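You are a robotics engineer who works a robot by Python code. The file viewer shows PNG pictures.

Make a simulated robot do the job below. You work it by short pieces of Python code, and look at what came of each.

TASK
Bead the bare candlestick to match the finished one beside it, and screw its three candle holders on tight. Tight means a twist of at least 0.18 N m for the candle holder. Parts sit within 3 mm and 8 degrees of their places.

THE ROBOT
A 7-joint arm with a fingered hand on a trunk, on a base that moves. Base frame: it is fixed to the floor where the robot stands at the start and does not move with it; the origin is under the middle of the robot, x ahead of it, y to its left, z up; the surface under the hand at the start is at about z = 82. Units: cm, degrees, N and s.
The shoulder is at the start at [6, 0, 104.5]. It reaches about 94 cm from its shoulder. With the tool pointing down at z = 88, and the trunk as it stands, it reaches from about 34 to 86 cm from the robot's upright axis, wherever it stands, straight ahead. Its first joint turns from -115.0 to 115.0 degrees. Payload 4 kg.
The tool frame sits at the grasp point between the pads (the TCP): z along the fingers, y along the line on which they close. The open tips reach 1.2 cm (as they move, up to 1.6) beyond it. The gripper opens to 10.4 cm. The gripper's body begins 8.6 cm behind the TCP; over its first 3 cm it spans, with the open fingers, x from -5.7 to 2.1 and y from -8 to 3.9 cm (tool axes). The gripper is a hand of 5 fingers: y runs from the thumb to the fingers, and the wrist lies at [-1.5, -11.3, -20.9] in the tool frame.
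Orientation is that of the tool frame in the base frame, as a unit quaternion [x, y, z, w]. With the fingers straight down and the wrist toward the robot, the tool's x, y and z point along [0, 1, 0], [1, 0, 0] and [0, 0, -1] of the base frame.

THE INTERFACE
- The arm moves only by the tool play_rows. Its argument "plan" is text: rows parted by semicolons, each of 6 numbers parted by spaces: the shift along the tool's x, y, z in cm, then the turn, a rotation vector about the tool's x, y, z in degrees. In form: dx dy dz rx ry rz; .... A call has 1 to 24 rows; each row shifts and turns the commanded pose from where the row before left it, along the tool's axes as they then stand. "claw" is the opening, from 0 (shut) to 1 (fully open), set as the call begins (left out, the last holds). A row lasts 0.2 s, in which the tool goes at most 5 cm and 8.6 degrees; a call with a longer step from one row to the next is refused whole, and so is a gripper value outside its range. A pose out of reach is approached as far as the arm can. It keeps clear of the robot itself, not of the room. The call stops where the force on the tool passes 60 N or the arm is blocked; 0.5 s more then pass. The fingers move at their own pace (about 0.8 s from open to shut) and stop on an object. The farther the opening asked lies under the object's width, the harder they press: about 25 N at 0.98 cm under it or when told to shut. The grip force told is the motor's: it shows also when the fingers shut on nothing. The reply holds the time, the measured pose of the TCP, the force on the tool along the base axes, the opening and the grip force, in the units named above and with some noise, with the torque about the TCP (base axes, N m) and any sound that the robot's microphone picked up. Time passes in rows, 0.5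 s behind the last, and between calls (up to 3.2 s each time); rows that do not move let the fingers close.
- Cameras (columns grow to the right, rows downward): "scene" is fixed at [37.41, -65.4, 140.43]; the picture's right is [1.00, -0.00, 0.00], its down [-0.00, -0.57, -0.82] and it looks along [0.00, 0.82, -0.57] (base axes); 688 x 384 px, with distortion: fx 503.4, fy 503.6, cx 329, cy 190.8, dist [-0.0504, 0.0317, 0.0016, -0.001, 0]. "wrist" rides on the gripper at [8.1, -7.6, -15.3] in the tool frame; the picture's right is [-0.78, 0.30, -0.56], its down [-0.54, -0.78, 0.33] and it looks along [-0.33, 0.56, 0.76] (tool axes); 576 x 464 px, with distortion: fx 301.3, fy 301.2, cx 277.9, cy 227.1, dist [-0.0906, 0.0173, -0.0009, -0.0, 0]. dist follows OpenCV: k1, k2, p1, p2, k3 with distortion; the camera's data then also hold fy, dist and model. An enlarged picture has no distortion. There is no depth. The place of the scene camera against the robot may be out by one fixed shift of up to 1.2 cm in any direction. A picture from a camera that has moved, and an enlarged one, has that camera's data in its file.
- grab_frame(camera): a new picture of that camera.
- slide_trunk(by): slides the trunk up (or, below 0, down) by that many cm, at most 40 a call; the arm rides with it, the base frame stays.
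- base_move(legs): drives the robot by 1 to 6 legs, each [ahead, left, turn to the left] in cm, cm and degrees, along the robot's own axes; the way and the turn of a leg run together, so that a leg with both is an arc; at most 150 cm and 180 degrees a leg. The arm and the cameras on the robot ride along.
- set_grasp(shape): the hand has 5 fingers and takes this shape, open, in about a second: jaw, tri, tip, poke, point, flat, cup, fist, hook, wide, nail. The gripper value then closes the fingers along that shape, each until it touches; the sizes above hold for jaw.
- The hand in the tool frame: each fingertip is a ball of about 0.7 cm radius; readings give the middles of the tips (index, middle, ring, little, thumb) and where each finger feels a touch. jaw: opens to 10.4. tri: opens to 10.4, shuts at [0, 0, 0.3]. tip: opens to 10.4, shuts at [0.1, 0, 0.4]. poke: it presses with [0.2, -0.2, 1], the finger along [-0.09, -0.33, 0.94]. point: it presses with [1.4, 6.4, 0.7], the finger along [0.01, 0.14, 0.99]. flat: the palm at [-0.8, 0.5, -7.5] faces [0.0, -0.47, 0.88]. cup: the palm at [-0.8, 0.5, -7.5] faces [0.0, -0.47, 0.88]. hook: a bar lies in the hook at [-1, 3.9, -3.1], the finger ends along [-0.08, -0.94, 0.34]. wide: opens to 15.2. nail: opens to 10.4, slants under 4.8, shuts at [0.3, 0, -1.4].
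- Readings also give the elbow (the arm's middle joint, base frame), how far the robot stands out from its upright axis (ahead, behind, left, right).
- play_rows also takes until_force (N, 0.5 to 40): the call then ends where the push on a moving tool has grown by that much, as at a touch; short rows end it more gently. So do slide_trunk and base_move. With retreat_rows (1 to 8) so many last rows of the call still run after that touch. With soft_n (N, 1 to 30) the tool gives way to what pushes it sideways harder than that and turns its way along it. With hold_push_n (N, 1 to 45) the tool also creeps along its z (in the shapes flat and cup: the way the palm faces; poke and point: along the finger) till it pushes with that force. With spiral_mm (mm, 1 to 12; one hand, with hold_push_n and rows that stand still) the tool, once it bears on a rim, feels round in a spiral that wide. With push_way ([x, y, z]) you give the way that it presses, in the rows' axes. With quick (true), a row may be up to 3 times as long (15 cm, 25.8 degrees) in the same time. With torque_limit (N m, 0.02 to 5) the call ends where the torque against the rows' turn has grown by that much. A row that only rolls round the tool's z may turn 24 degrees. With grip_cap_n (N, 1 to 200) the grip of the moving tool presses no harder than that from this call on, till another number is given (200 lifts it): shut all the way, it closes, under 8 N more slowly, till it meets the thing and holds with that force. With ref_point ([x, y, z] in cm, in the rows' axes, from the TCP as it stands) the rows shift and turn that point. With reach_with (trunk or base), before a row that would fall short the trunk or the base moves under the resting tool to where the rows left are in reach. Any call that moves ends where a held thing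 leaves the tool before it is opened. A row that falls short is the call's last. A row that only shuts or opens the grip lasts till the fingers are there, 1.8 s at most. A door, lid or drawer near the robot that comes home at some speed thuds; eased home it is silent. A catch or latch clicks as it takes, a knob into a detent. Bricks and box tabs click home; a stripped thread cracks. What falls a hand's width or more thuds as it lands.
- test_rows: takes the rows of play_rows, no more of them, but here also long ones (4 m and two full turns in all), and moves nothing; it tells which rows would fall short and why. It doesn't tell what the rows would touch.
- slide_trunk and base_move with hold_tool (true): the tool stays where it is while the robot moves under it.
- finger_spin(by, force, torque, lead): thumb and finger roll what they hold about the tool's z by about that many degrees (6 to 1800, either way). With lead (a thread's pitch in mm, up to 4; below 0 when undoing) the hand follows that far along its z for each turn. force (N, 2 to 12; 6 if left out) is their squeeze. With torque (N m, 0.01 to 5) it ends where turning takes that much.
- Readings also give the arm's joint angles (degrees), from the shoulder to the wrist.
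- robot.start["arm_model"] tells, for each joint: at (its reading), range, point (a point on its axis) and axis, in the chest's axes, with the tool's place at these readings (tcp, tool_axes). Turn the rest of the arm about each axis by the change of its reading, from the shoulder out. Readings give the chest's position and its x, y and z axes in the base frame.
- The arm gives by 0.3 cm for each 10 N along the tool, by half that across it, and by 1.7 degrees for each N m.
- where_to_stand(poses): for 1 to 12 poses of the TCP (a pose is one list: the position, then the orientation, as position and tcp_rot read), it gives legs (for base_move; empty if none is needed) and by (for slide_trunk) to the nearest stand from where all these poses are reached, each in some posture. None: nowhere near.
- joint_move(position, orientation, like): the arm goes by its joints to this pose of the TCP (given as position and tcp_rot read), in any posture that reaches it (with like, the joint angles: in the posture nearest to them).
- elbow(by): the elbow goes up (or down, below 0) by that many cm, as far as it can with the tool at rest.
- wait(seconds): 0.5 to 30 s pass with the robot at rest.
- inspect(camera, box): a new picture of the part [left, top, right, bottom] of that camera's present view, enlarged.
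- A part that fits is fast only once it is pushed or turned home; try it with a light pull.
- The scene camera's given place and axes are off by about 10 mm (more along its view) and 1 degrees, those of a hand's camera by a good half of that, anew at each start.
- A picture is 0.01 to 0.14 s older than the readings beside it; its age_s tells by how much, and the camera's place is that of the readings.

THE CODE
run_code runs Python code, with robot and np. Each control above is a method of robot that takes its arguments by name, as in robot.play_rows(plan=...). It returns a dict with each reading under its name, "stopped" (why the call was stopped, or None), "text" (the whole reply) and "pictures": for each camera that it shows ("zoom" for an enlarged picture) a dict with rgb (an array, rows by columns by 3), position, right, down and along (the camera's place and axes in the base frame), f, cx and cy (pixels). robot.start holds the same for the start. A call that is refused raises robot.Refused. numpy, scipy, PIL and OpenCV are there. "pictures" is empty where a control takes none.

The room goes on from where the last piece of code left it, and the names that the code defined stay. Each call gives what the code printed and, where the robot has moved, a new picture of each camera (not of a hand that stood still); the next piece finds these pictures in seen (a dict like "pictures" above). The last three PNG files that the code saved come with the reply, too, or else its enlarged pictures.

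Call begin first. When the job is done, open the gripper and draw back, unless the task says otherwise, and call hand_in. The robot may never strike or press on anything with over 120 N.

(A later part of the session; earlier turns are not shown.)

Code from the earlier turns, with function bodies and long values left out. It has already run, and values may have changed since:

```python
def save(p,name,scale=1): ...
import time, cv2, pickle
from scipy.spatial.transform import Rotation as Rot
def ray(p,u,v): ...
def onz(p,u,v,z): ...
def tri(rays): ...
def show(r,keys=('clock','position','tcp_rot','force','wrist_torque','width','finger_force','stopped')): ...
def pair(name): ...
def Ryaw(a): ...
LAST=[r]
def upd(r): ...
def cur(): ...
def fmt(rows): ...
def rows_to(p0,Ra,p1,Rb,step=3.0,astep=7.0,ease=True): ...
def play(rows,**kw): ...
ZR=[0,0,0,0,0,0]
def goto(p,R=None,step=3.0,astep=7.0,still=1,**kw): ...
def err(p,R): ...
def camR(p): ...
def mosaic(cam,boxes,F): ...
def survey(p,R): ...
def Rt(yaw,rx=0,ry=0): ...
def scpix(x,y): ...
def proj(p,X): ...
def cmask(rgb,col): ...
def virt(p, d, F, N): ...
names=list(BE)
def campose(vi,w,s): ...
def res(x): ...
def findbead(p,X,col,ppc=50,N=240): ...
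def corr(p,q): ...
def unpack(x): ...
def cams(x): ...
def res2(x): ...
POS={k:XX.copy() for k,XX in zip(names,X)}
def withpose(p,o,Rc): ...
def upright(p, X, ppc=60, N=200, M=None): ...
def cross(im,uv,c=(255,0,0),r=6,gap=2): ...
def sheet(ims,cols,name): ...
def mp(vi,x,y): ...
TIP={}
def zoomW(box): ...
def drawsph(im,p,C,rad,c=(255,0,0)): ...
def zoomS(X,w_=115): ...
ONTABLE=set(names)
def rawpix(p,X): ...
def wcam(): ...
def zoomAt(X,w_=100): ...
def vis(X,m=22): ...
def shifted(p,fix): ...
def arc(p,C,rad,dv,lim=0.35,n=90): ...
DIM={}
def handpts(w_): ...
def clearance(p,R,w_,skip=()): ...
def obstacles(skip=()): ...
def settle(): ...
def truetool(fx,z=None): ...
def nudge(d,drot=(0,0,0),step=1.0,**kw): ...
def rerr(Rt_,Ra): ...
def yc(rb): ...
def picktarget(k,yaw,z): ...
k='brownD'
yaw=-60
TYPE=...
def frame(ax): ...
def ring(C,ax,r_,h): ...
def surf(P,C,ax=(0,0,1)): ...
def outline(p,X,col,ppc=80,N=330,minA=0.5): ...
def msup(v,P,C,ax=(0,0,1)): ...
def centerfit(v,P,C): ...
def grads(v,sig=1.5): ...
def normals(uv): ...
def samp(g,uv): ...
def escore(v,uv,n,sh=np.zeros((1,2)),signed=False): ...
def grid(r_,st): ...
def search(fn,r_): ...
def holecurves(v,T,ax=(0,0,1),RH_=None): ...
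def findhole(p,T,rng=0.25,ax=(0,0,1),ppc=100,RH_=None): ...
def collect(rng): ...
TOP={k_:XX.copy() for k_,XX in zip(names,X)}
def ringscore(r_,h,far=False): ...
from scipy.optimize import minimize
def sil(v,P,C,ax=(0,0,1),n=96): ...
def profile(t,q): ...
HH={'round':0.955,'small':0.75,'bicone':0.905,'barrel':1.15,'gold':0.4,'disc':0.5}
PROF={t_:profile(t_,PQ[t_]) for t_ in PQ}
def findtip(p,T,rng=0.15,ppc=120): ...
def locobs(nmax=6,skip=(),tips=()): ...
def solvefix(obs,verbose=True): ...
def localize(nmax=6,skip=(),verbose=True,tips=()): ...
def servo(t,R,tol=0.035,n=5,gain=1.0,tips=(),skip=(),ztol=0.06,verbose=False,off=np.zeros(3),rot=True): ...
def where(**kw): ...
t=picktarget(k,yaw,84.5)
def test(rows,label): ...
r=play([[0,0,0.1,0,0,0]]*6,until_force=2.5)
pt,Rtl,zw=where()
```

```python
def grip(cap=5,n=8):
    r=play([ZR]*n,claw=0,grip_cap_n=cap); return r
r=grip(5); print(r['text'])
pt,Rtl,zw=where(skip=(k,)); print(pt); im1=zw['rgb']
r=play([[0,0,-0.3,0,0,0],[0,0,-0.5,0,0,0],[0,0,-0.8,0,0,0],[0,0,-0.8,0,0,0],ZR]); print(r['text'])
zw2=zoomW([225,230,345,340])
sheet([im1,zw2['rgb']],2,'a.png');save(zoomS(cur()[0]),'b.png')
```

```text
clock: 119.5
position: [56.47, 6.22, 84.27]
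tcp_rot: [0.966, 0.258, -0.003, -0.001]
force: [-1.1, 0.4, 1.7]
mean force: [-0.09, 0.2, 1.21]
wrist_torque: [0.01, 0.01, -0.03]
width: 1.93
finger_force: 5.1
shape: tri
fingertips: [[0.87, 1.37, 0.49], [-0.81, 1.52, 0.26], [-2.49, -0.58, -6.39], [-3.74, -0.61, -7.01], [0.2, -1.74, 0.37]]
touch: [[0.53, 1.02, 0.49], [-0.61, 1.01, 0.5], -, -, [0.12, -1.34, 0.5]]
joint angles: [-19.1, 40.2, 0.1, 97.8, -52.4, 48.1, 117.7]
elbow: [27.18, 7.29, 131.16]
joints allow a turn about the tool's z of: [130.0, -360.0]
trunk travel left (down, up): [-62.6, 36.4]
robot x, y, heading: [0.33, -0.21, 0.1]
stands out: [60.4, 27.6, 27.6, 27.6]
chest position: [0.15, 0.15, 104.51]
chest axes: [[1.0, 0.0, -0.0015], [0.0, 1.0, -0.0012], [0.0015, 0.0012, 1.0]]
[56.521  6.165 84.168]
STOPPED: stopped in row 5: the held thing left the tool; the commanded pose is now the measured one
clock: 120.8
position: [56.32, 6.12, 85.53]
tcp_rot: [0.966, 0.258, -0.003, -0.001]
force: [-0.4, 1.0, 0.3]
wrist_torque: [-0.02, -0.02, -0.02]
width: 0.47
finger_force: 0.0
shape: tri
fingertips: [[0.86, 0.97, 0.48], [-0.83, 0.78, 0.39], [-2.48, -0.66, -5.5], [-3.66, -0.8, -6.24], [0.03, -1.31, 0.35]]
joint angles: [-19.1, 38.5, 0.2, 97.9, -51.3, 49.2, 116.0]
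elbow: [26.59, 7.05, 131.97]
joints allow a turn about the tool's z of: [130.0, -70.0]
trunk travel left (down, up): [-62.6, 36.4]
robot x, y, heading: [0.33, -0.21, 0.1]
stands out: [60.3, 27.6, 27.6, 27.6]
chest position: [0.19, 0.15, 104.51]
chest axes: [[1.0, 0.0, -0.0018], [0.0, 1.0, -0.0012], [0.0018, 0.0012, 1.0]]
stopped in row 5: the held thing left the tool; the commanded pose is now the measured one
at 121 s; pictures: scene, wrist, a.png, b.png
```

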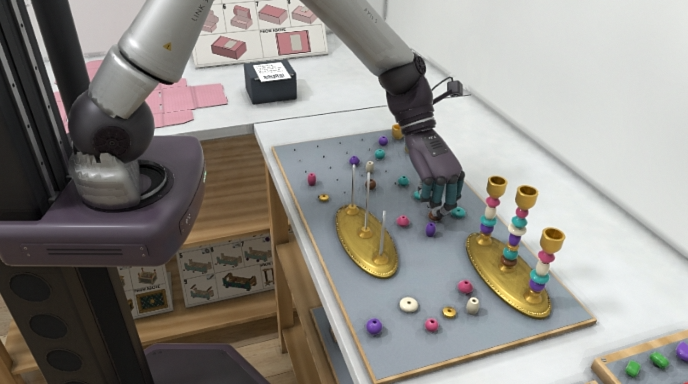

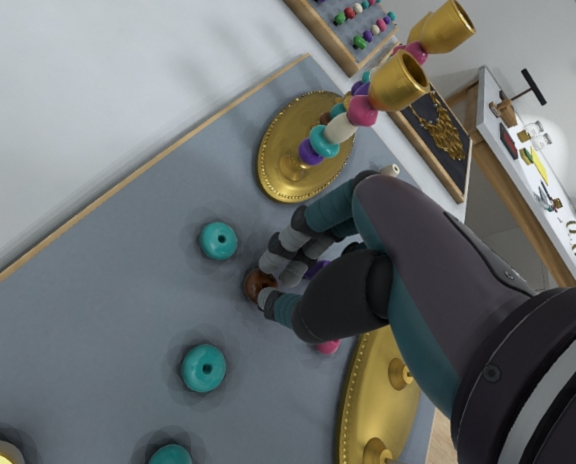

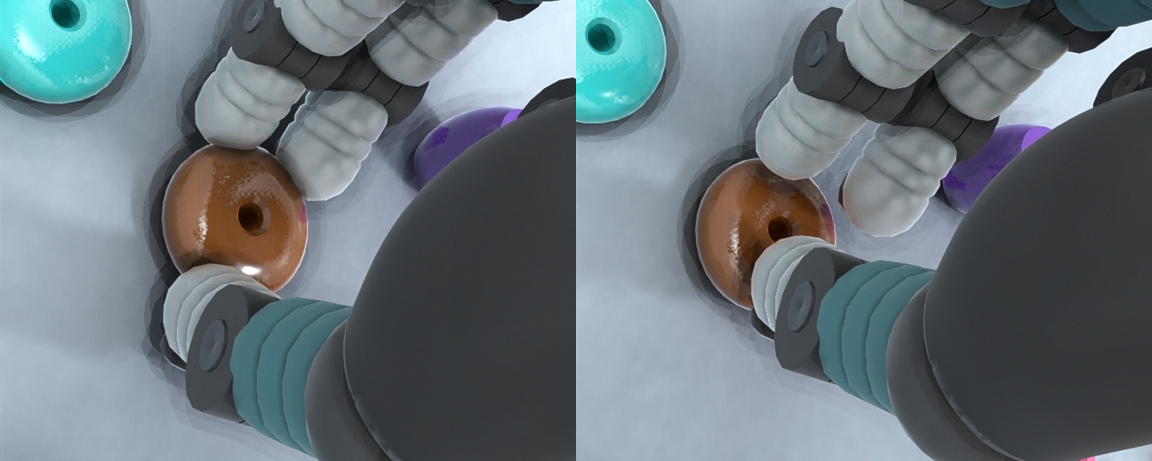

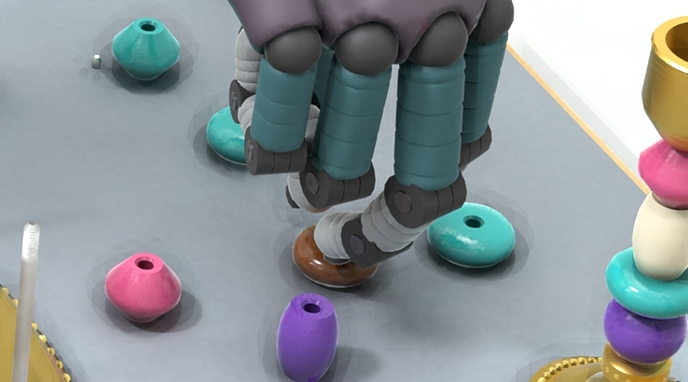

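```python
r=play([[0,0,-0.8,0,0,0]]*2+[[0,0,-2,0,0,0]]*3+[ZR])
goto([55,6,103],-60); goto([53,2,101],0)
r=upd(robot.set_grasp(shape='nail'))
NP=[]
for wd,yaw_ in ((3.6,0),(2.0,0),(2.0,-80)):
    goto([53,2,101],yaw_,claw=wd/10.4,still=4); r=settle(); pt,Rtl,zw=where(skip=('brownD',)); zs_=zoomS(pt+[0,0,3],130)
    NP.append((pt,Rtl,np.array(r['fingertips']),zw,zs_)); print(r['width'],r['fingertips'])
ims=[]
for pt,Rtl,ft,zw,zs_ in NP:
    v=upright(zs_,pt+[0,0,3],ppc=45,N=620,M=400);im=v['rgb'].copy()
    for t_ in range(5): drawsph(im,v,pt+Rtl@ft[t_],0.7)
    cross(im,proj(v,pt),(0,255,0));ims.append(im)
sheet(ims,2,'a.png'); sheet([n[3]['rgb'] for n in NP[:2]],2,'b.png'); print(np.degrees(np.arcsin(-v['along'][2])))
```

```text
3.62 [[0.21, 2.48, -1.46], [-0.84, -0.5, -4.67], [-2.51, -0.71, -5.6], [-3.69, -0.83, -6.29], [0.05, -2.6, -1.59]]
2.05 [[0.32, 1.61, -1.46], [-0.84, -0.5, -4.67], [-2.47, -0.68, -5.53], [-3.69, -0.83, -6.29], [0.23, -1.81, -1.48]]
2.06 [[0.32, 1.61, -1.46], [-0.84, -0.5, -4.67], [-2.47, -0.68, -5.53], [-3.69, -0.83, -6.29], [0.23, -1.81, -1.48]]
26.16878089917442
at 136 s; pictures: scene, wrist, a.png, b.png
```

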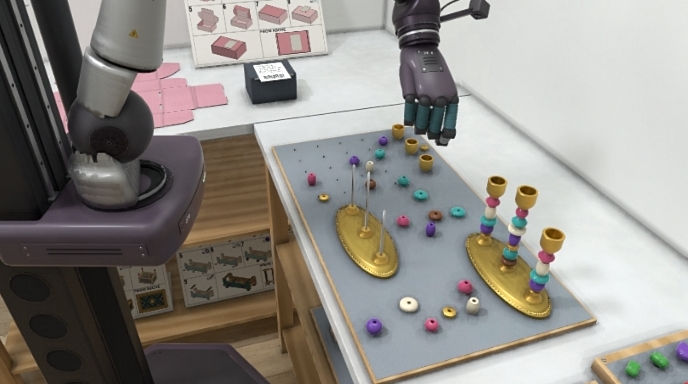

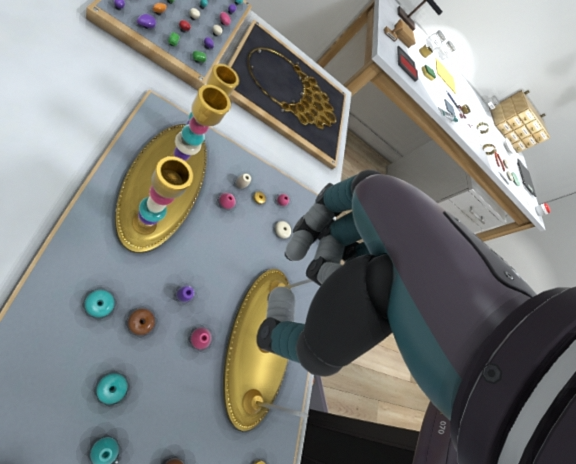

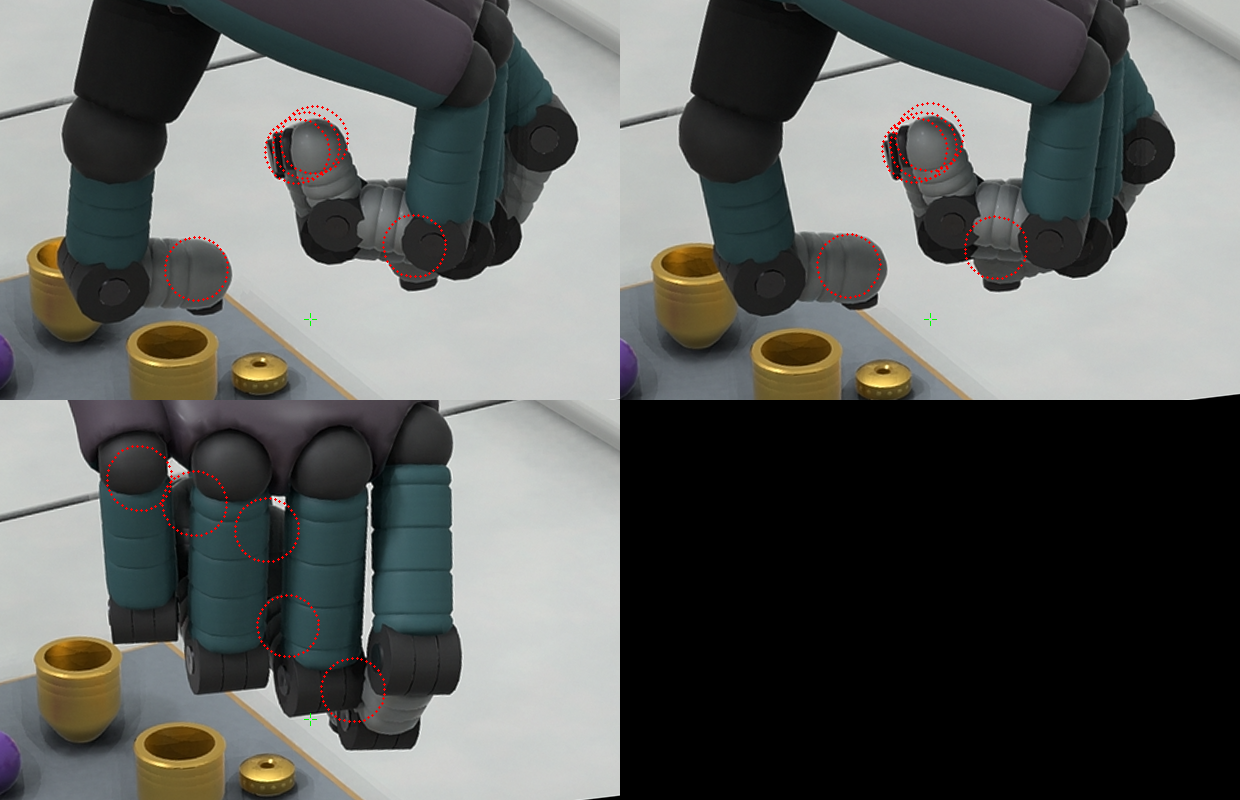

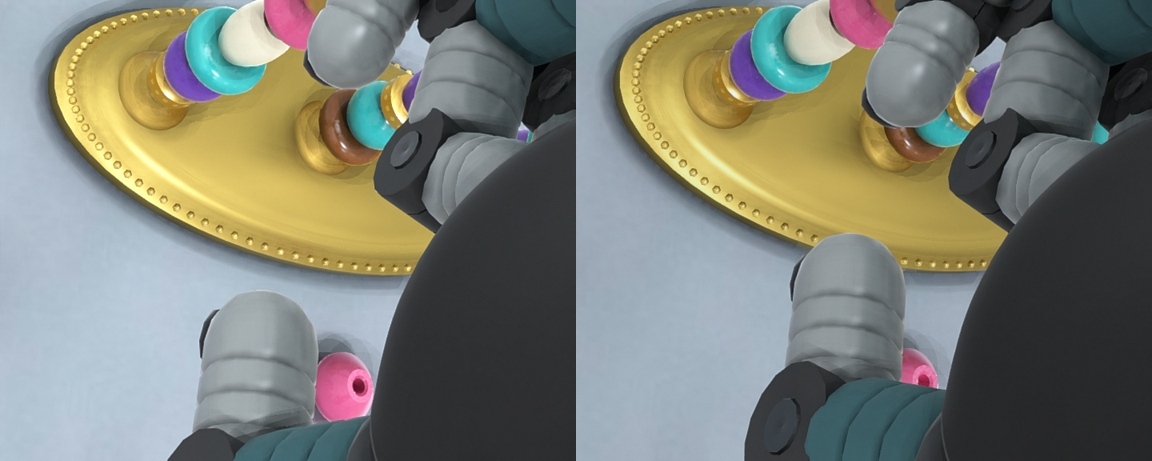

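```python
SHAPE=['nail']
def handpts(w_,shape=None):
    shape=shape or SHAPE[0]; e=(w_-2)/2;P=[]
    def cap(a,b,r0,r1=None):
        r1=r1 or r0
        for s_ in np.linspace(0,1,6): P.append([*(np.array(a)*(1-s_)+np.array(b)*s_),r0*(1-s_)+r1*s_])
    if shape=='nail':
        cap([0.2,-1.8-e,-1.5],[0.1,-3.55-e,-1.4],0.8);cap([0.1,-3.55-e,-1.4],[0,-4.1-0.5*e,-4.8],0.85,1.15);cap([0,-4.1-0.5*e,-4.8],[0,-2.8,-7.5],1.3,1.7)
        cap([0.3,1.65+e,-1.45],[0.5,3.2+e,-1.6],0.72);cap([0.5,3.2+e,-1.6],[1,4.8+0.6*e,-3.6],0.8);cap([1,4.8+0.6*e,-3.6],[1.2,4.3,-7],0.85)
    else:
        cap([0,-1.8-e,0.3],[0,-2.3-e,-1.3],0.85);cap([0,-2.3-e,-1.3],[0,-3.1-0.7*e,-4.5],0.85,1.1);cap([0,-3.1-0.7*e,-4.5],[0,-2.4,-7.3],1.3,1.7)
        if shape=='tri':
            for x in(-0.9,0.9):
                cap([x,1.7+e,0.4],[x,3.1+0.8*e,-0.3],0.75);cap([x,3.1+0.8*e,-0.3],[x,4.7+0.5*e,-2.7],0.8);cap([x,4.7+0.5*e,-2.7],[x,4.3,-7],0.85)
        else:
            cap([0,1.7+e,0.4],[0.3,2.8+0.9*e,-0.8],0.75);cap([0.3,2.8+0.9*e,-0.8],[0.8,4.2+0.6*e,-3],0.8);cap([0.8,4.2+0.6*e,-3],[1.2,4.3,-7],0.85)
    F=[((-2.6,2.7,-2.7),(-2.5,0.2,-3.4),(-2.5,-0.7,-5.5)),((-4.3,2.2,-3.5),(-3.9,0,-4.3),(-3.7,-0.8,-6.2))]
    if shape!='tri': F.append(((-0.9,2.7,-2.15),(-0.85,0.3,-2.8),(-0.85,-0.45,-4.7)))
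    for a,b,c in F: cap([a[0]*1.05,3.4,-7.5],a,0.85);cap(a,b,0.8);cap(b,c,0.75)
    for x in(-4.2,-1.6,1):
        cap([x,3.6,-8],[x,-5,-11],1.6); cap([x,2.5,-10],[x,-6.5,-10.2],1.6)
    cap([-1.5,-3,-12],[-1.5,-11.3,-20.9],4.2,5);cap([8.3,-8,-16.5],[-1.5,-11.3,-20.9],2.5)
    return np.array(P)
def refind(k_,fx,rng=0.5,verbose=True):
    z=shifted(zoomAt(TOP[k_],90),fx);o=findhole(z,TOP[k_],rng);d=o[0];X_=z['position']+d*(TOP[k_][2]-z['position'][2])/d[2]
    if verbose: print('  refind',k_,X_-TOP[k_],round(o[1],2),round(o[2],2))
    if o[1]>2.2: TOP[k_]=X_;POS[k_]=X_-[0,0,DIM[k_][1]]
    return z
fx=localize(skip=('brownD',)); refind('brownD',fx)
NC=np.array([0.22,-0.04,0])
def nailtarget(k_,yaw,z): 
    t=POS[k_]-Ryaw(yaw)@NC; t[2]=z; return t
for k_ in names:
    if TYPE[k_] in('disc','gold'): print(k_,[(a,clearance(nailtarget(k_,a,82.3),a,2*DIM[k_][0]+0.9,(k_,))[0]) for a in range(-90,121,10)])
```

```text
fix [ 0.023 -0.085 -0.059] [ 0.061  0.015 -0.017] tealD2:0.001 tealD1:0.001 purpleBar:0.003 pinkB1:0.002 pinkB2:0.003 ivoryB:0.002
  refind brownD [-0.151  0.093  0.   ] 2.33 0.85
tealD1 [(-90, 0.3), (-80, -0.2), (-70, -0.9), (-60, -0.9), (-50, -0.9), (-40, -0.2), (-30, 0.5), (-20, 0.9), (-10, 1.1), (0, 1.2), (10, 1.5), (20, 1.7), (30, 1.8), (40, 2.1), (50, 2.6), (60, 2.2), (70, 1.5), (80, 0.9), (90, 0.3), (100, -0.4), (110, -0.8), (120, -0.8)]
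tealD2 [(-90, 0.3), (-80, 0.2), (-70, 0.4), (-60, 0.9), (-50, 1.2), (-40, 0.5), (-30, 0.1), (-20, 0.1), (-10, -0.6), (0, -0.8), (10, -0.8), (20, -0.8), (30, -0.7), (40, -0.0), (50, -0.4), (60, -1.4), (70, -2.0), (80, -2.5), (90, -2.6), (100, -2.4), (110, -1.8), (120, -0.9)]
brownD [(-90, 0.3), (-80, -0.0), (-70, -0.5), (-60, -0.5), (-50, -0.2), (-40, -0.2), (-30, 0.1), (-20, 0.0), (-10, -0.7), (0, -0.7), (10, -0.7), (20, -0.7), (30, -0.5), (40, -0.2), (50, -0.2), (60, -0.8), (70, -1.0), (80, -0.6), (90, -0.8), (100, -1.5), (110, -1.9), (120, -1.9)]
ivoryD [(-90, 0.3), (-80, -0.2), (-70, -0.8), (-60, -0.8), (-50, -0.7), (-40, 0.0), (-30, 0.0), (-20, -0.2), (-10, -0.2), (0, -0.1), (10, 0.2), (20, 0.6), (30, 0.6), (40, 0.5), (50, 0.8), (60, 1.3), (70, 1.6), (80, 1.1), (90, 0.7), (100, -0.1), (110, -0.8), (120, -0.9)]
gold1 [(-90, 0.5), (-80, -0.1), (-70, -0.6), (-60, -0.7), (-50, -0.7), (-40, -0.6), (-30, -0.3), (-20, -0.2), (-10, -0.3), (0, -0.3), (10, -0.3), (20, -0.1), (30, 0.3), (40, 0.4), (50, 0.7), (60, 0.8), (70, 0.3), (80, -0.4), (90, -1.1), (100, -1.3), (110, -1.2), (120, -1.2)]
gold2 [(-90, -0.8), (-80, -0.8), (-70, -0.8), (-60, -0.8), (-50, -0.8), (-40, -0.7), (-30, -0.3), (-20, 0.1), (-10, -0.2), (0, -0.9), (10, -1.0), (20, -1.0), (30, -1.0), (40, -1.0), (50, -1.0), (60, -0.4), (70, 0.1), (80, 0.5), (90, 0.9), (100, 1.3), (110, 0.4), (120, -0.2)]
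gold3 [(-90, -1.7), (-80, -0.2), (-70, 0.1), (-60, 0.3), (-50, 0.5), (-40, 0.6), (-30, 0.1), (-20, -0.2), (-10, -0.8), (0, -0.8), (10, -0.8), (20, -0.8), (30, -0.9), (40, -0.9), (50, -0.9), (60, -0.8), (70, -0.8), (80, -0.6), (90, -0.5), (100, -0.3), (110, -0.2), (120, 0.1)]
at 136 s; pictures: 555_zoom.png, 556_zoom.png, 557_zoom.png
```

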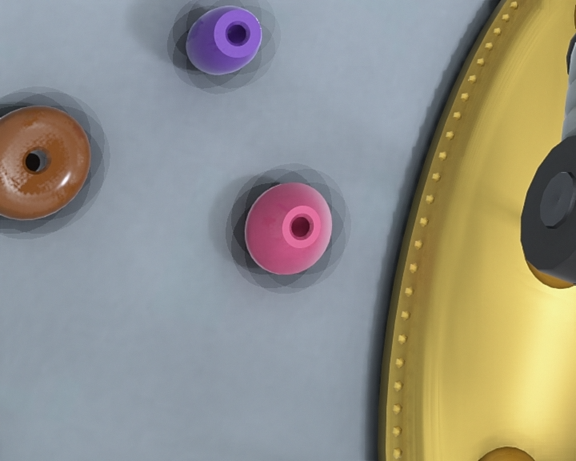

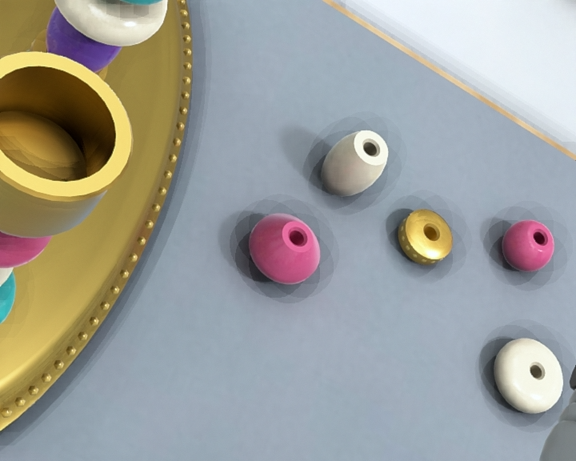

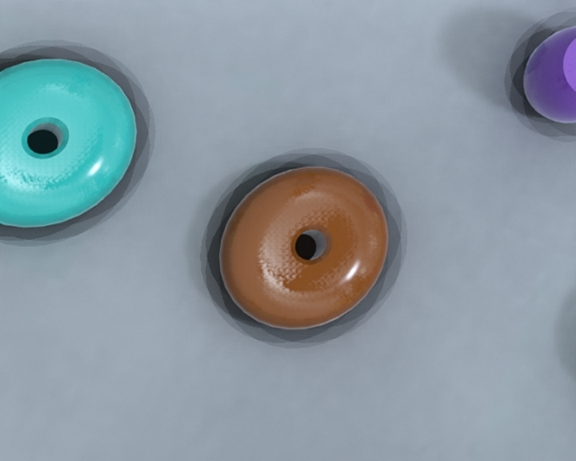

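```python
def trytest(wps):
    p0,Ra=cur();rows=[]
    for p,R in wps:
        if np.isscalar(R): R=Ryaw(R)
        rows.append(list(Ra.T@(np.array(p)-p0))+list(np.degrees(Rot.from_matrix(Ra.T@R).as_rotvec())));p0,Ra=np.array(p,float),R
    return robot.test_rows(plan=fmt(rows))['text']
k='gold1';yaw=55;wd=2.8
print(clearance(nailtarget(k,yaw,82.3),yaw,wd,(k,)),[clearance(nailtarget(k,yaw,z),yaw,wd,(k,)) for z in (84,86,88,90,93,96)])
goto([50,8,103],-10)
print(trytest([(nailtarget(k,yaw,102),yaw),(nailtarget(k,yaw,82.3),yaw)]))
goto(nailtarget(k,yaw,102),yaw,claw=wd/10.4)
r=goto(nailtarget(k,yaw,86),yaw,step=2); print(r['joint angles'],r['elbow'])
pt,Rtl,zw,fx=servo(nailtarget(k,yaw,86),yaw,tol=0.1,ztol=0.2,n=2)
save(zw,'a.png');save(zoomS(POS[k]+[0,0,2.0]),'b.png')
```

```text
(0.9, 'rodL') [(0.9, 'rodL'), (1.6, 'rodL'), (2.4, 'rodL'), (2.4, 'rodL'), (3.9, 'rodL'), (6.3, 'rodL')]
every row is in reach
fingertips at the last pose, as now bent (base frame): [[37.5, 13.3, 83.8], [37.2, 10.9, 87.1], [38.4, 9.8, 87.9], [39.3, 9.0, 88.6], [35.5, 10.4, 83.9]]
[-10.6, 16.5, -8.0, 137.2, 87.7, 30.1, -132.0] [15.64, 1.86, 138.12]
  fix [ 0.011  0.088 -0.045] [-0.013  0.01  -0.02 ] xpink:0.003 gold1:0.003 xpurple:0.003 ivoryA:0.007 tealR:0.005 purpleA:0.004
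  err [0.066 0.204 0.179] [ 0.29 -0.22  0.1 ] rep [0.052 0.02  0.209] F [-0.31, -0.36, 0.15]
  err [-0.028 -0.105  0.018] [ 0.27 -0.24  0.1 ] rep [ 0.008 -0.02   0.068] F [0.18, 0.19, 0.31]
  err [-0.107  0.033 -0.029] [ 0.3  -0.2   0.11] rep [ 0.109 -0.032 -0.049] F [0.27, -0.11, -0.22]
at 148 s; pictures: scene, wrist, a.png, b.png
```

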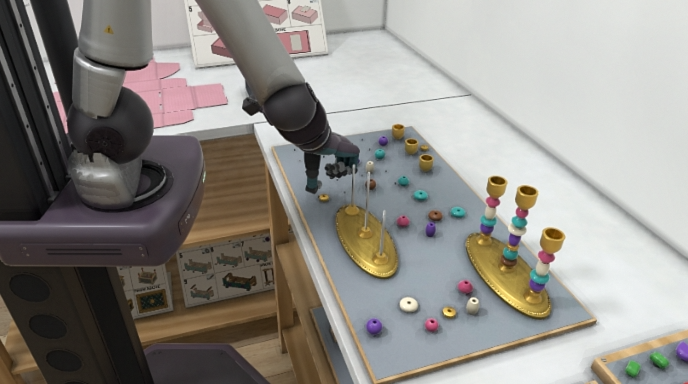

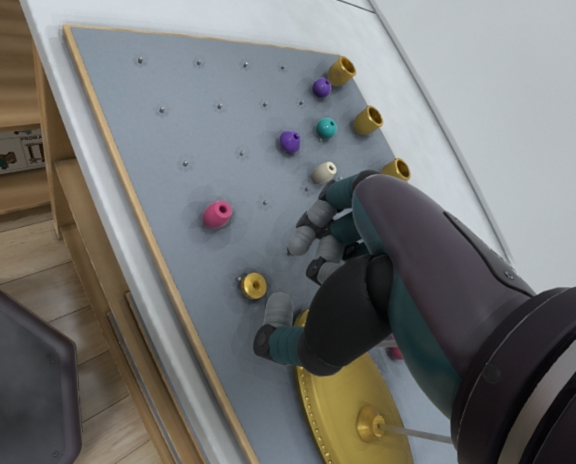

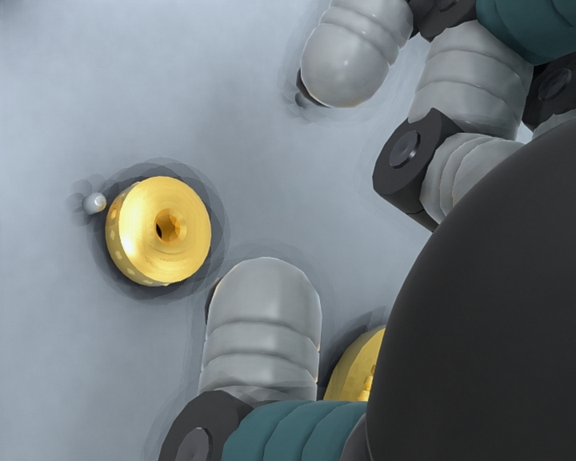

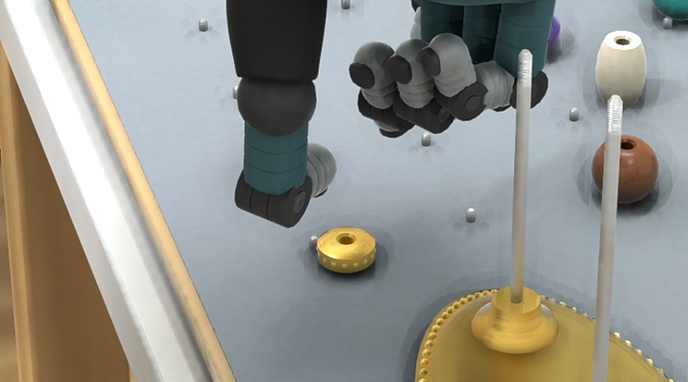

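```python
def servo(t,R,tol=0.04,n=6,gain=0.7,tips=(),skip=(),ztol=0.08,verbose=False,off=np.zeros(3),rot=True,**kw):
    if np.isscalar(R): R=Ryaw(R)
    for i in range(n+1):
        settle(); fx=localize(skip=skip,tips=tips,verbose=verbose or i==0); pt,Rtl,zw=truetool(fx); e=t-(pt+Rtl@off); re=rerr(R,Rtl)
        print('  err',e,re.round(2),'F',LAST[0].get('mean force'))
        if (np.hypot(e[0],e[1])<tol and abs(e[2])<ztol) or i==n: break
        if np.linalg.norm(e)>1.0: print('too far');break
        nudge(e*np.where(abs(e)>0.2,0.9,gain),re if (rot and np.linalg.norm(re)>0.6) else (0,0,0),**kw)
    return pt,Rtl,zw,fx
nudge([-0.05,0,-3.3],step=0.6,until_force=4)
pt,Rtl,zw,fx=servo(nailtarget(k,yaw,82.6),yaw,tol=0.06,ztol=0.12)
r=play([[0,0,0.1,0,0,0]]*7,until_force=2.5); settle(); pt,Rtl,zw=where(); print(pt-nailtarget(k,yaw,0),LAST[0]['mean force'])
save(zw,'a.png');save(zoomS(POS[k]+[0,0,2.0]),'b.png')
```

```text
fix [ 0.035  0.071 -0.026] [-0.026  0.006 -0.057] xpink:0.002 xpurple:0.006 ivoryA:0.005 tealR:0.004
  err [ 0.049  0.007 -0.116] [ 0.32 -0.24  0.08] F [0.19, -0.1, -0.35]
STOPPED: stopped in row 7: the force on the tool changed by as much as was asked; the commanded pose now lies on the row's line, as far along as the tool got
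[ 0.067  0.001 82.306] [0.65, -0.44, 1.43]
at 153 s; pictures: scene, wrist, a.png, b.png
```

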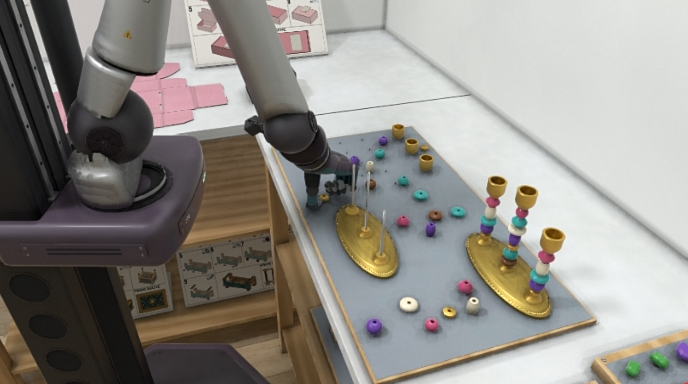

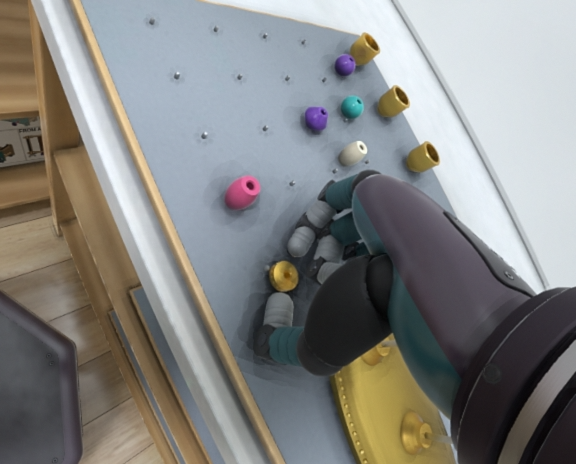

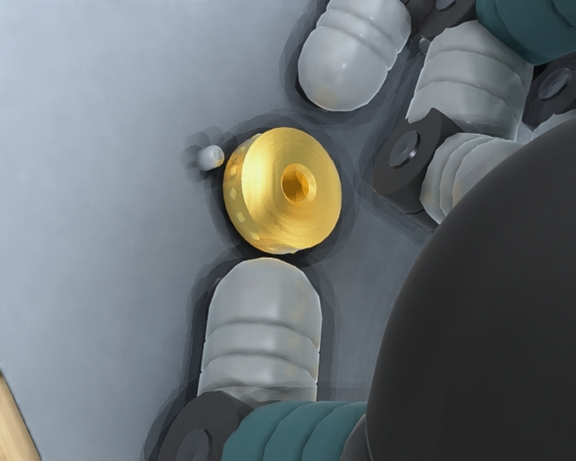

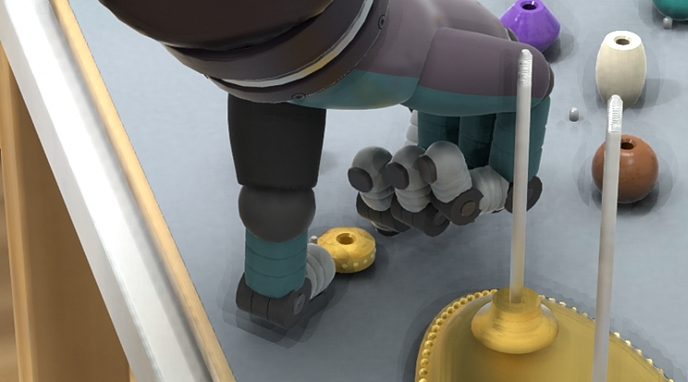

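```python
def brief(r): print('  w',r['width'],'f',r['finger_force'],'tips',np.array(r['fingertips'])[[0,1,4]].ravel(),'touch',r.get('touch'),'F',r.get('mean force',r['force']),r['stopped'])
r=play([ZR]*6,claw=0,grip_cap_n=5,hold_push_n=3); brief(r)
im1=zoomW([225,230,345,340])['rgb']
r=play([[0,0,-0.4,0,0,0],[0,0,-0.8,0,0,0],[0,0,-0.8,0,0,0],ZR]); brief(r)
zw2=zoomW([225,230,345,340]); r=upd(robot.wait(seconds=2)); brief(r); zw3=zoomW([225,230,345,340])
sheet([im1,zw2['rgb'],zw3['rgb']],3,'a.png');save(zoomS(cur()[0]+[0,0,1]),'b.png')
```

```text
w 1.33 f 4.6 tips [ 0.49  1.31 -1.41 -0.88 -0.33 -5.67  0.29 -1.41 -1.6 ] touch [[0.51, 1.05, -1.13], None, None, None, [0.31, -0.9, -1.28]] F [-0.01, -0.07, 3.09] None
  w 1.24 f 5.0 tips [ 0.49  1.31 -1.41 -0.88 -0.33 -5.67  0.18 -1.55 -1.56] touch [[0.28, 0.78, -1.09], None, None, None, [0.24, -0.97, -1.0]] F [0.3, 0.4, -0.5] None
  w 1.24 f 5.3 tips [ 0.49  1.31 -1.41 -0.88 -0.33 -5.67  0.18 -1.55 -1.56] touch [[0.33, 0.78, -1.18], None, None, None, [0.25, -1.03, -0.92]] F [-0.03, 0.04, -0.2] None
at 158 s; pictures: scene, wrist, a.png, b.png
```

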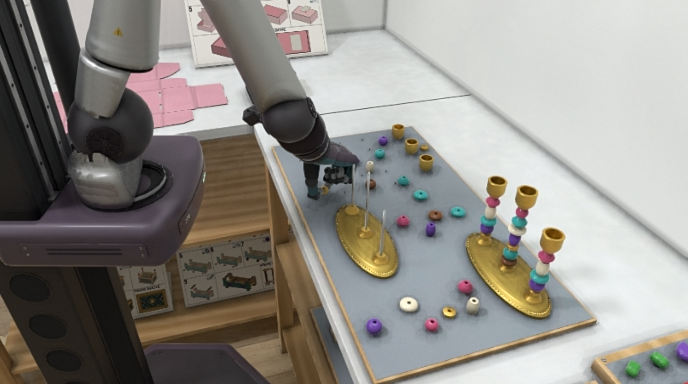

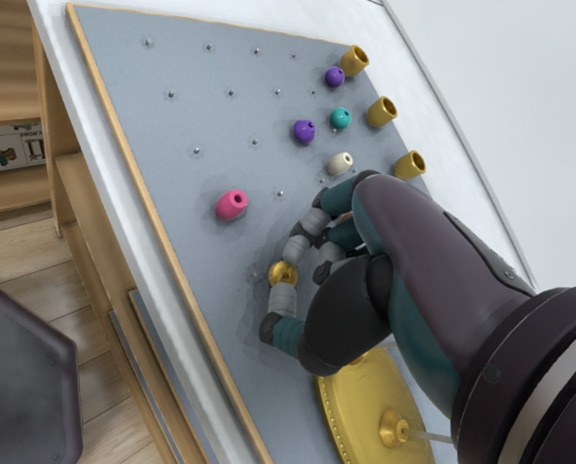

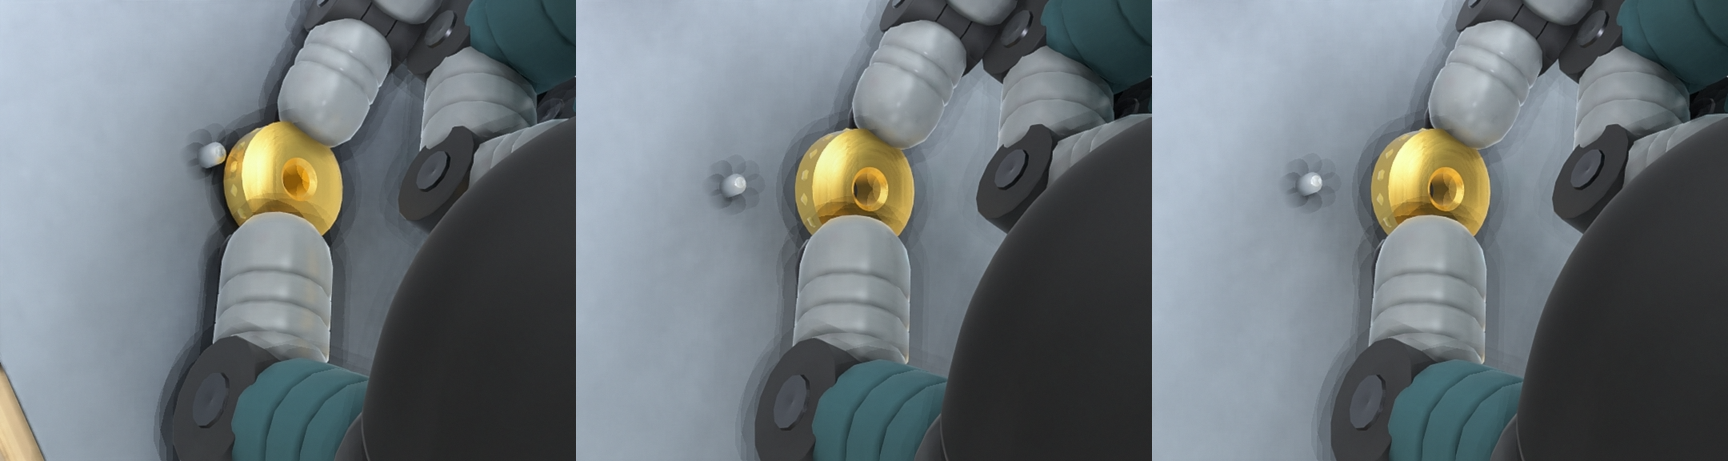

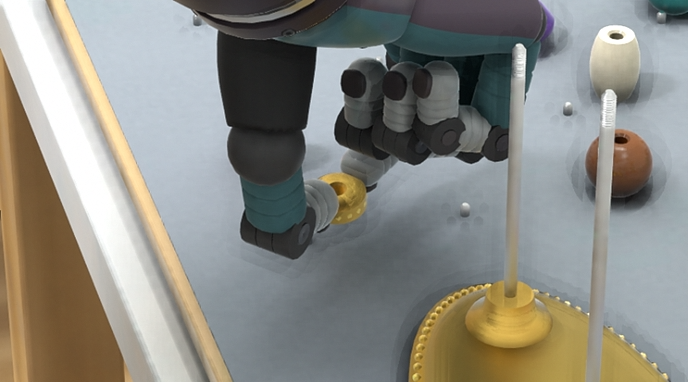

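```python
ONTABLE.discard(k)
def axof(a): 
    v=np.array([a[0],a[1],-1.]);return v/np.linalg.norm(v)   # bead's up axis in the tool frame
FACE={'bicone':0.5,'barrel':0.606}
def beadcurves(v,t_,C,ax):
    P=PROF[t_];s_,sn=sil(v,P,C,ax);T=C+ax*HH[t_];out=[(s_,sn,1.0)]
    if (v['position']-T)@ax/np.linalg.norm(v['position']-T)>0.15:
        out.append((*holecurves(v,T,ax),0.8))
        if t_ in FACE:
            f_=proj(v,ring(T,ax,FACE[t_],0));out.append((f_,normals(f_),0.4))
        if t_=='gold':
            f_=proj(v,ring(C,ax,0.895,0.234));out.append((f_,normals(f_),0.3))
    return out
def drawbead(v,t_,C,ax):
    im=v['rgb'].copy()
    for uv,_,_ in beadcurves(v,t_,C,ax):
        for p_ in uv[::2]: cv2.circle(im,tuple(int(round(t)) for t in p_),1,(255,0,0),-1)
    return im
def inhand(t_,c0,pt,Rtl,pics,a0=(0,0),wts=(1,0.5),zsig=0.15,starts=None):
    C0=pt+Rtl@c0
    vs=[virt(p,C0-p['position'],100*np.linalg.norm(C0-p['position']),340) for p in pics]
    def mk(sig):
        return [grads({a:b for a,b in v.items()},sig) for v in vs]
    def f(x,G):
        C=pt+Rtl@x[:3];ax=Rtl@axof(x[3:]);s_=0
        for v,w_ in zip(G,wts):
            for uv,n,ww in beadcurves(v,t_,C,ax): s_+=w_*ww*escore(v,uv,n)[0]
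        return -s_+0.03*((x[2]-c0[2])/zsig)**2
    G1,G2=mk(4.0),mk(1.6);best=None
    # start from the bore found in the wrist picture
    o=findhole(pics[0],C0+Rtl@axof(a0)*HH[t_],0.4,Rtl@axof(a0));d=Rtl.T@o[0];op=Rtl.T@(pics[0]['position']-pt)
    cands=[]
    for a in (starts or [(0,0),(0.15,0),(-0.15,0),(0,0.15),(0,-0.15)]):
        a=np.array(a)+a0;Tz=c0[2]+axof(a)[2]*HH[t_];T=op+d*(Tz-op[2])/d[2];x=np.r_[T-axof(a)*HH[t_],a]
        s_=minimize(f,x,args=(G1,),method='Nelder-Mead',options=dict(initial_simplex=np.vstack([x,x+np.diag([.04,.04,.06,.06,.06])]),xatol=5e-3,fatol=2e-3,maxfev=150));cands.append((f(s_.x,G2),s_.x))
    cands.sort(key=lambda c:c[0])
    for _,x in cands[:2]:
        s_=minimize(f,x,args=(G2,),method='Nelder-Mead',options=dict(initial_simplex=np.vstack([x,x+np.diag([.015,.015,.02,.03,.03])]),xatol=1e-3,fatol=3e-4,maxfev=300))
        if best is None or s_.fun<best.fun: best=s_
    x=best.x;ims=[drawbead(v,t_,pt+Rtl@x[:3],Rtl@axof(x[3:])) for v in vs]
    print('  in hand: centre',x[:3],'tilt deg',np.degrees(np.arctan(x[3:])).round(1),'score %.2f'%-best.fun)
    return x,ims
play([[0,0,-1.5,0,0,0]]*2+[[0,0,-2,0,0,0]]*5+[[0,0,-1,0,0,0],ZR])
print([(a,clearance(TIP['L']+[0,0,-1.8],a,2.6,('rodL',))) for a in range(20,81,10)])
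yaw=50
goto(TIP['L']+[0,0,3.2]-Ryaw(yaw)@[0.3,0,0],yaw,step=1.5);r=settle();brief(r)
fx=localize(tips='LMR');pt,Rtl,zw=truetool(fx,zoomW([235,228,331,305]));zs_=zoomS(pt+[0,0,0.8])
t0=time.time();xh,ims=inhand('gold',np.array([0.28,-0.08,-0.88]),pt,Rtl,[zw,zs_]);print(time.time()-t0)
sheet(ims,2,'a.png');save(zs_,'b.png')
```

```text
[(20, (1.7, 'rodM')), (30, (1.9, 'rodM')), (40, (2.3, 'rodM')), (50, (2.8, 'rodM')), (60, (3.3, 'rodM')), (70, (2.6, 'rodM')), (80, (1.9, 'rodM'))]
  w 1.11 f 3.2 tips [ 0.34  1.26 -1.23 -0.91 -0.4  -5.39  0.29 -1.46 -1.53] touch [[0.38, 0.71, -1.17], None, None, None, [0.27, -1.06, -0.78]] F [0.12, -0.11, -0.41] None
  fix [-0.108 -0.065 -0.076] [-0.077  0.002  0.035] tipL:0.002 tipR:0.002 xpink:0.003 xbrown:0.003 ivoryA:0.001 xpurple:0.003
  in hand: centre [ 0.395 -0.164 -0.87 ] tilt deg [ 20.6 -28.7] score 5.84
4.382375478744507
at 163 s; pictures: scene, wrist, a.png, b.png
```

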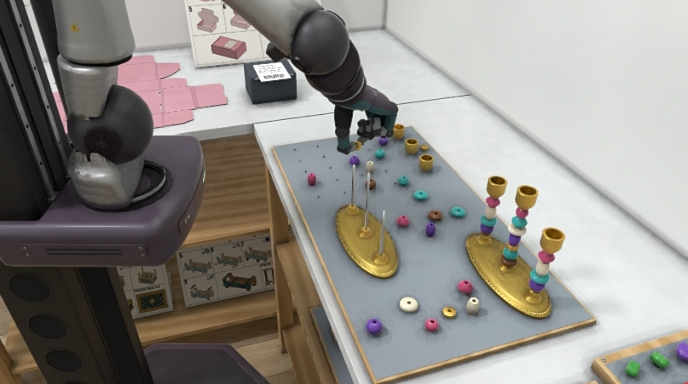

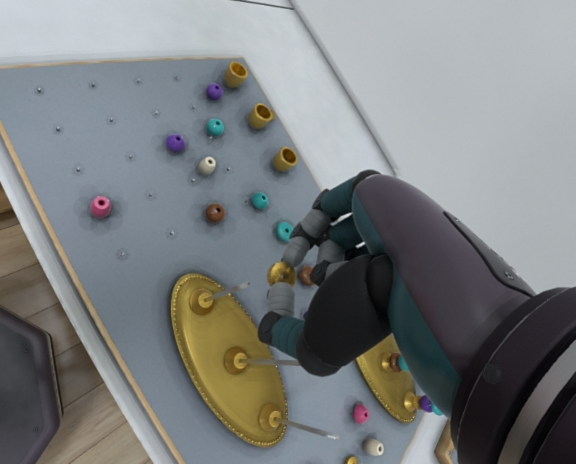

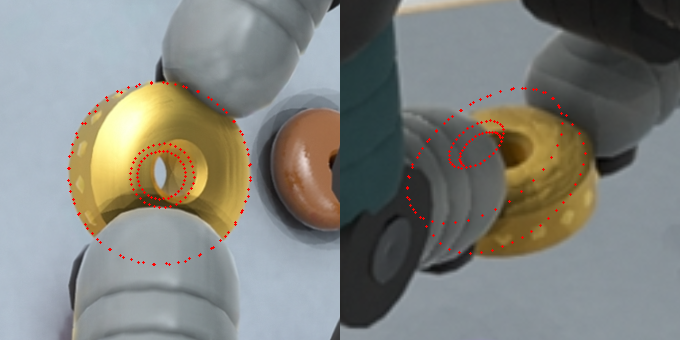

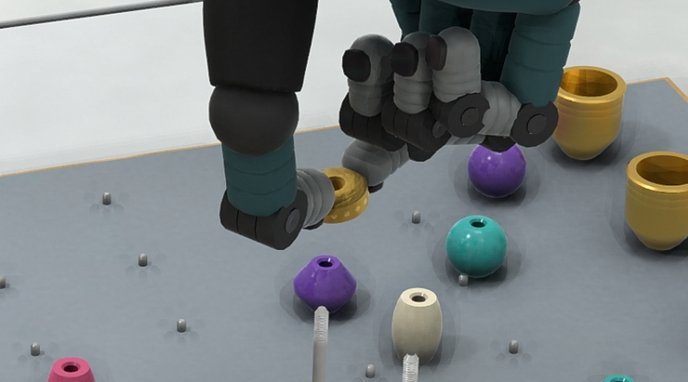

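```python
def beadcurves(v,t_,C,ax):
    P=PROF[t_];s_,sn=sil(v,P,C,ax);T=C+ax*HH[t_];out=[(s_,sn,1.0)]
    if (v['position']-T)@ax/np.linalg.norm(v['position']-T)>0.15:
        out.append((*holecurves(v,T,ax),0.8))
        if t_ in FACE:
            f_=proj(v,ring(T,ax,FACE[t_],0));out.append((f_,normals(f_),0.4))
        if t_=='gold':
            f_=proj(v,ring(C,ax,0.895,0.234));out.append((f_,normals(f_),0.7))
    return out
def inhand(t_,c0,pt,Rtl,pics,a0=(0,0),wts=(1,0.7),zsig=0.25,N=40,seed=0,sp=(0.08,0.08,0.15,0.15,0.15)):
    C0=pt+Rtl@c0
    vs=[virt(p,C0-p['position'],100*np.linalg.norm(C0-p['position']),340) for p in pics]
    mk=lambda sig:[grads(dict(v),sig) for v in vs]
    def f(x,G):
        C=pt+Rtl@x[:3];ax=Rtl@axof(x[3:]);s_=0
        for v,w_ in zip(G,wts):
            for uv,n,ww in beadcurves(v,t_,C,ax): s_+=w_*ww*escore(v,uv,n)[0]
        return -s_+0.03*((x[2]-c0[2])/zsig)**2
    G1,G2=mk(3.5),mk(1.6);best=None;rng=np.random.default_rng(seed)
    x0=np.r_[c0,a0];xs=[x0]+[x0+rng.normal(size=5)*sp for _ in range(600)]
    xs.sort(key=lambda x:f(x,G1));cands=[]
    for x in xs[:8]:
        s_=minimize(f,x,args=(G1,),method='Nelder-Mead',options=dict(initial_simplex=np.vstack([x,x+np.diag([.04,.04,.06,.06,.06])]),xatol=5e-3,fatol=2e-3,maxfev=160));cands.append((f(s_.x,G2),s_.x))
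    cands.sort(key=lambda c:c[0])
    for _,x in cands[:3]:
        s_=minimize(f,x,args=(G2,),method='Nelder-Mead',options=dict(initial_simplex=np.vstack([x,x+np.diag([.015,.015,.02,.03,.03])]),xatol=1e-3,fatol=3e-4,maxfev=300))
        if best is None or s_.fun<best.fun: best=s_
    x=best.x;ims=[drawbead(v,t_,pt+Rtl@x[:3],Rtl@axof(x[3:])) for v in vs]
    print('  in hand: centre',x[:3],'tilt deg',np.degrees(np.arctan(x[3:])).round(1),'score %.2f'%-best.fun)
    return x,ims
t0=time.time();xh,ims=inhand('gold',np.array([0.28,-0.08,-0.75]),pt,Rtl,[zw,zs_],a0=(0.05,-0.2));print(time.time()-t0)
r=upd(robot.wait(seconds=2));brief(r)
fx=localize(tips='LMR');pt,Rtl,zw=truetool(fx,zoomW([235,228,331,305]));zs_=zoomS(pt+[0,0,0.8])
xh,ims2=inhand('gold',xh[:3],pt,Rtl,[zw,zs_],a0=xh[3:])
sheet(ims+ims2,4,'a.png');save(zw,'b.png',1.5)
```

```text
in hand: centre [ 0.308 -0.094 -0.75 ] tilt deg [  1.3 -12.3] score 9.81
7.062164545059204
  w 1.11 f 3.3 tips [ 0.34  1.26 -1.23 -0.91 -0.4  -5.39  0.29 -1.46 -1.53] touch [[0.39, 0.76, -1.16], None, None, None, [0.25, -0.93, -0.82]] F [0.06, -0.06, -0.1] None
  fix [-0.108 -0.065 -0.077] [-0.076  0.003  0.036] tipL:0.002 tipR:0.002 xpink:0.003 xbrown:0.003 ivoryA:0.001 xpurple:0.003
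  in hand: centre [ 0.307 -0.093 -0.749] tilt deg [  1.4 -12.2] score 9.81
at 165 s; pictures: scene, wrist, a.png, b.png
```

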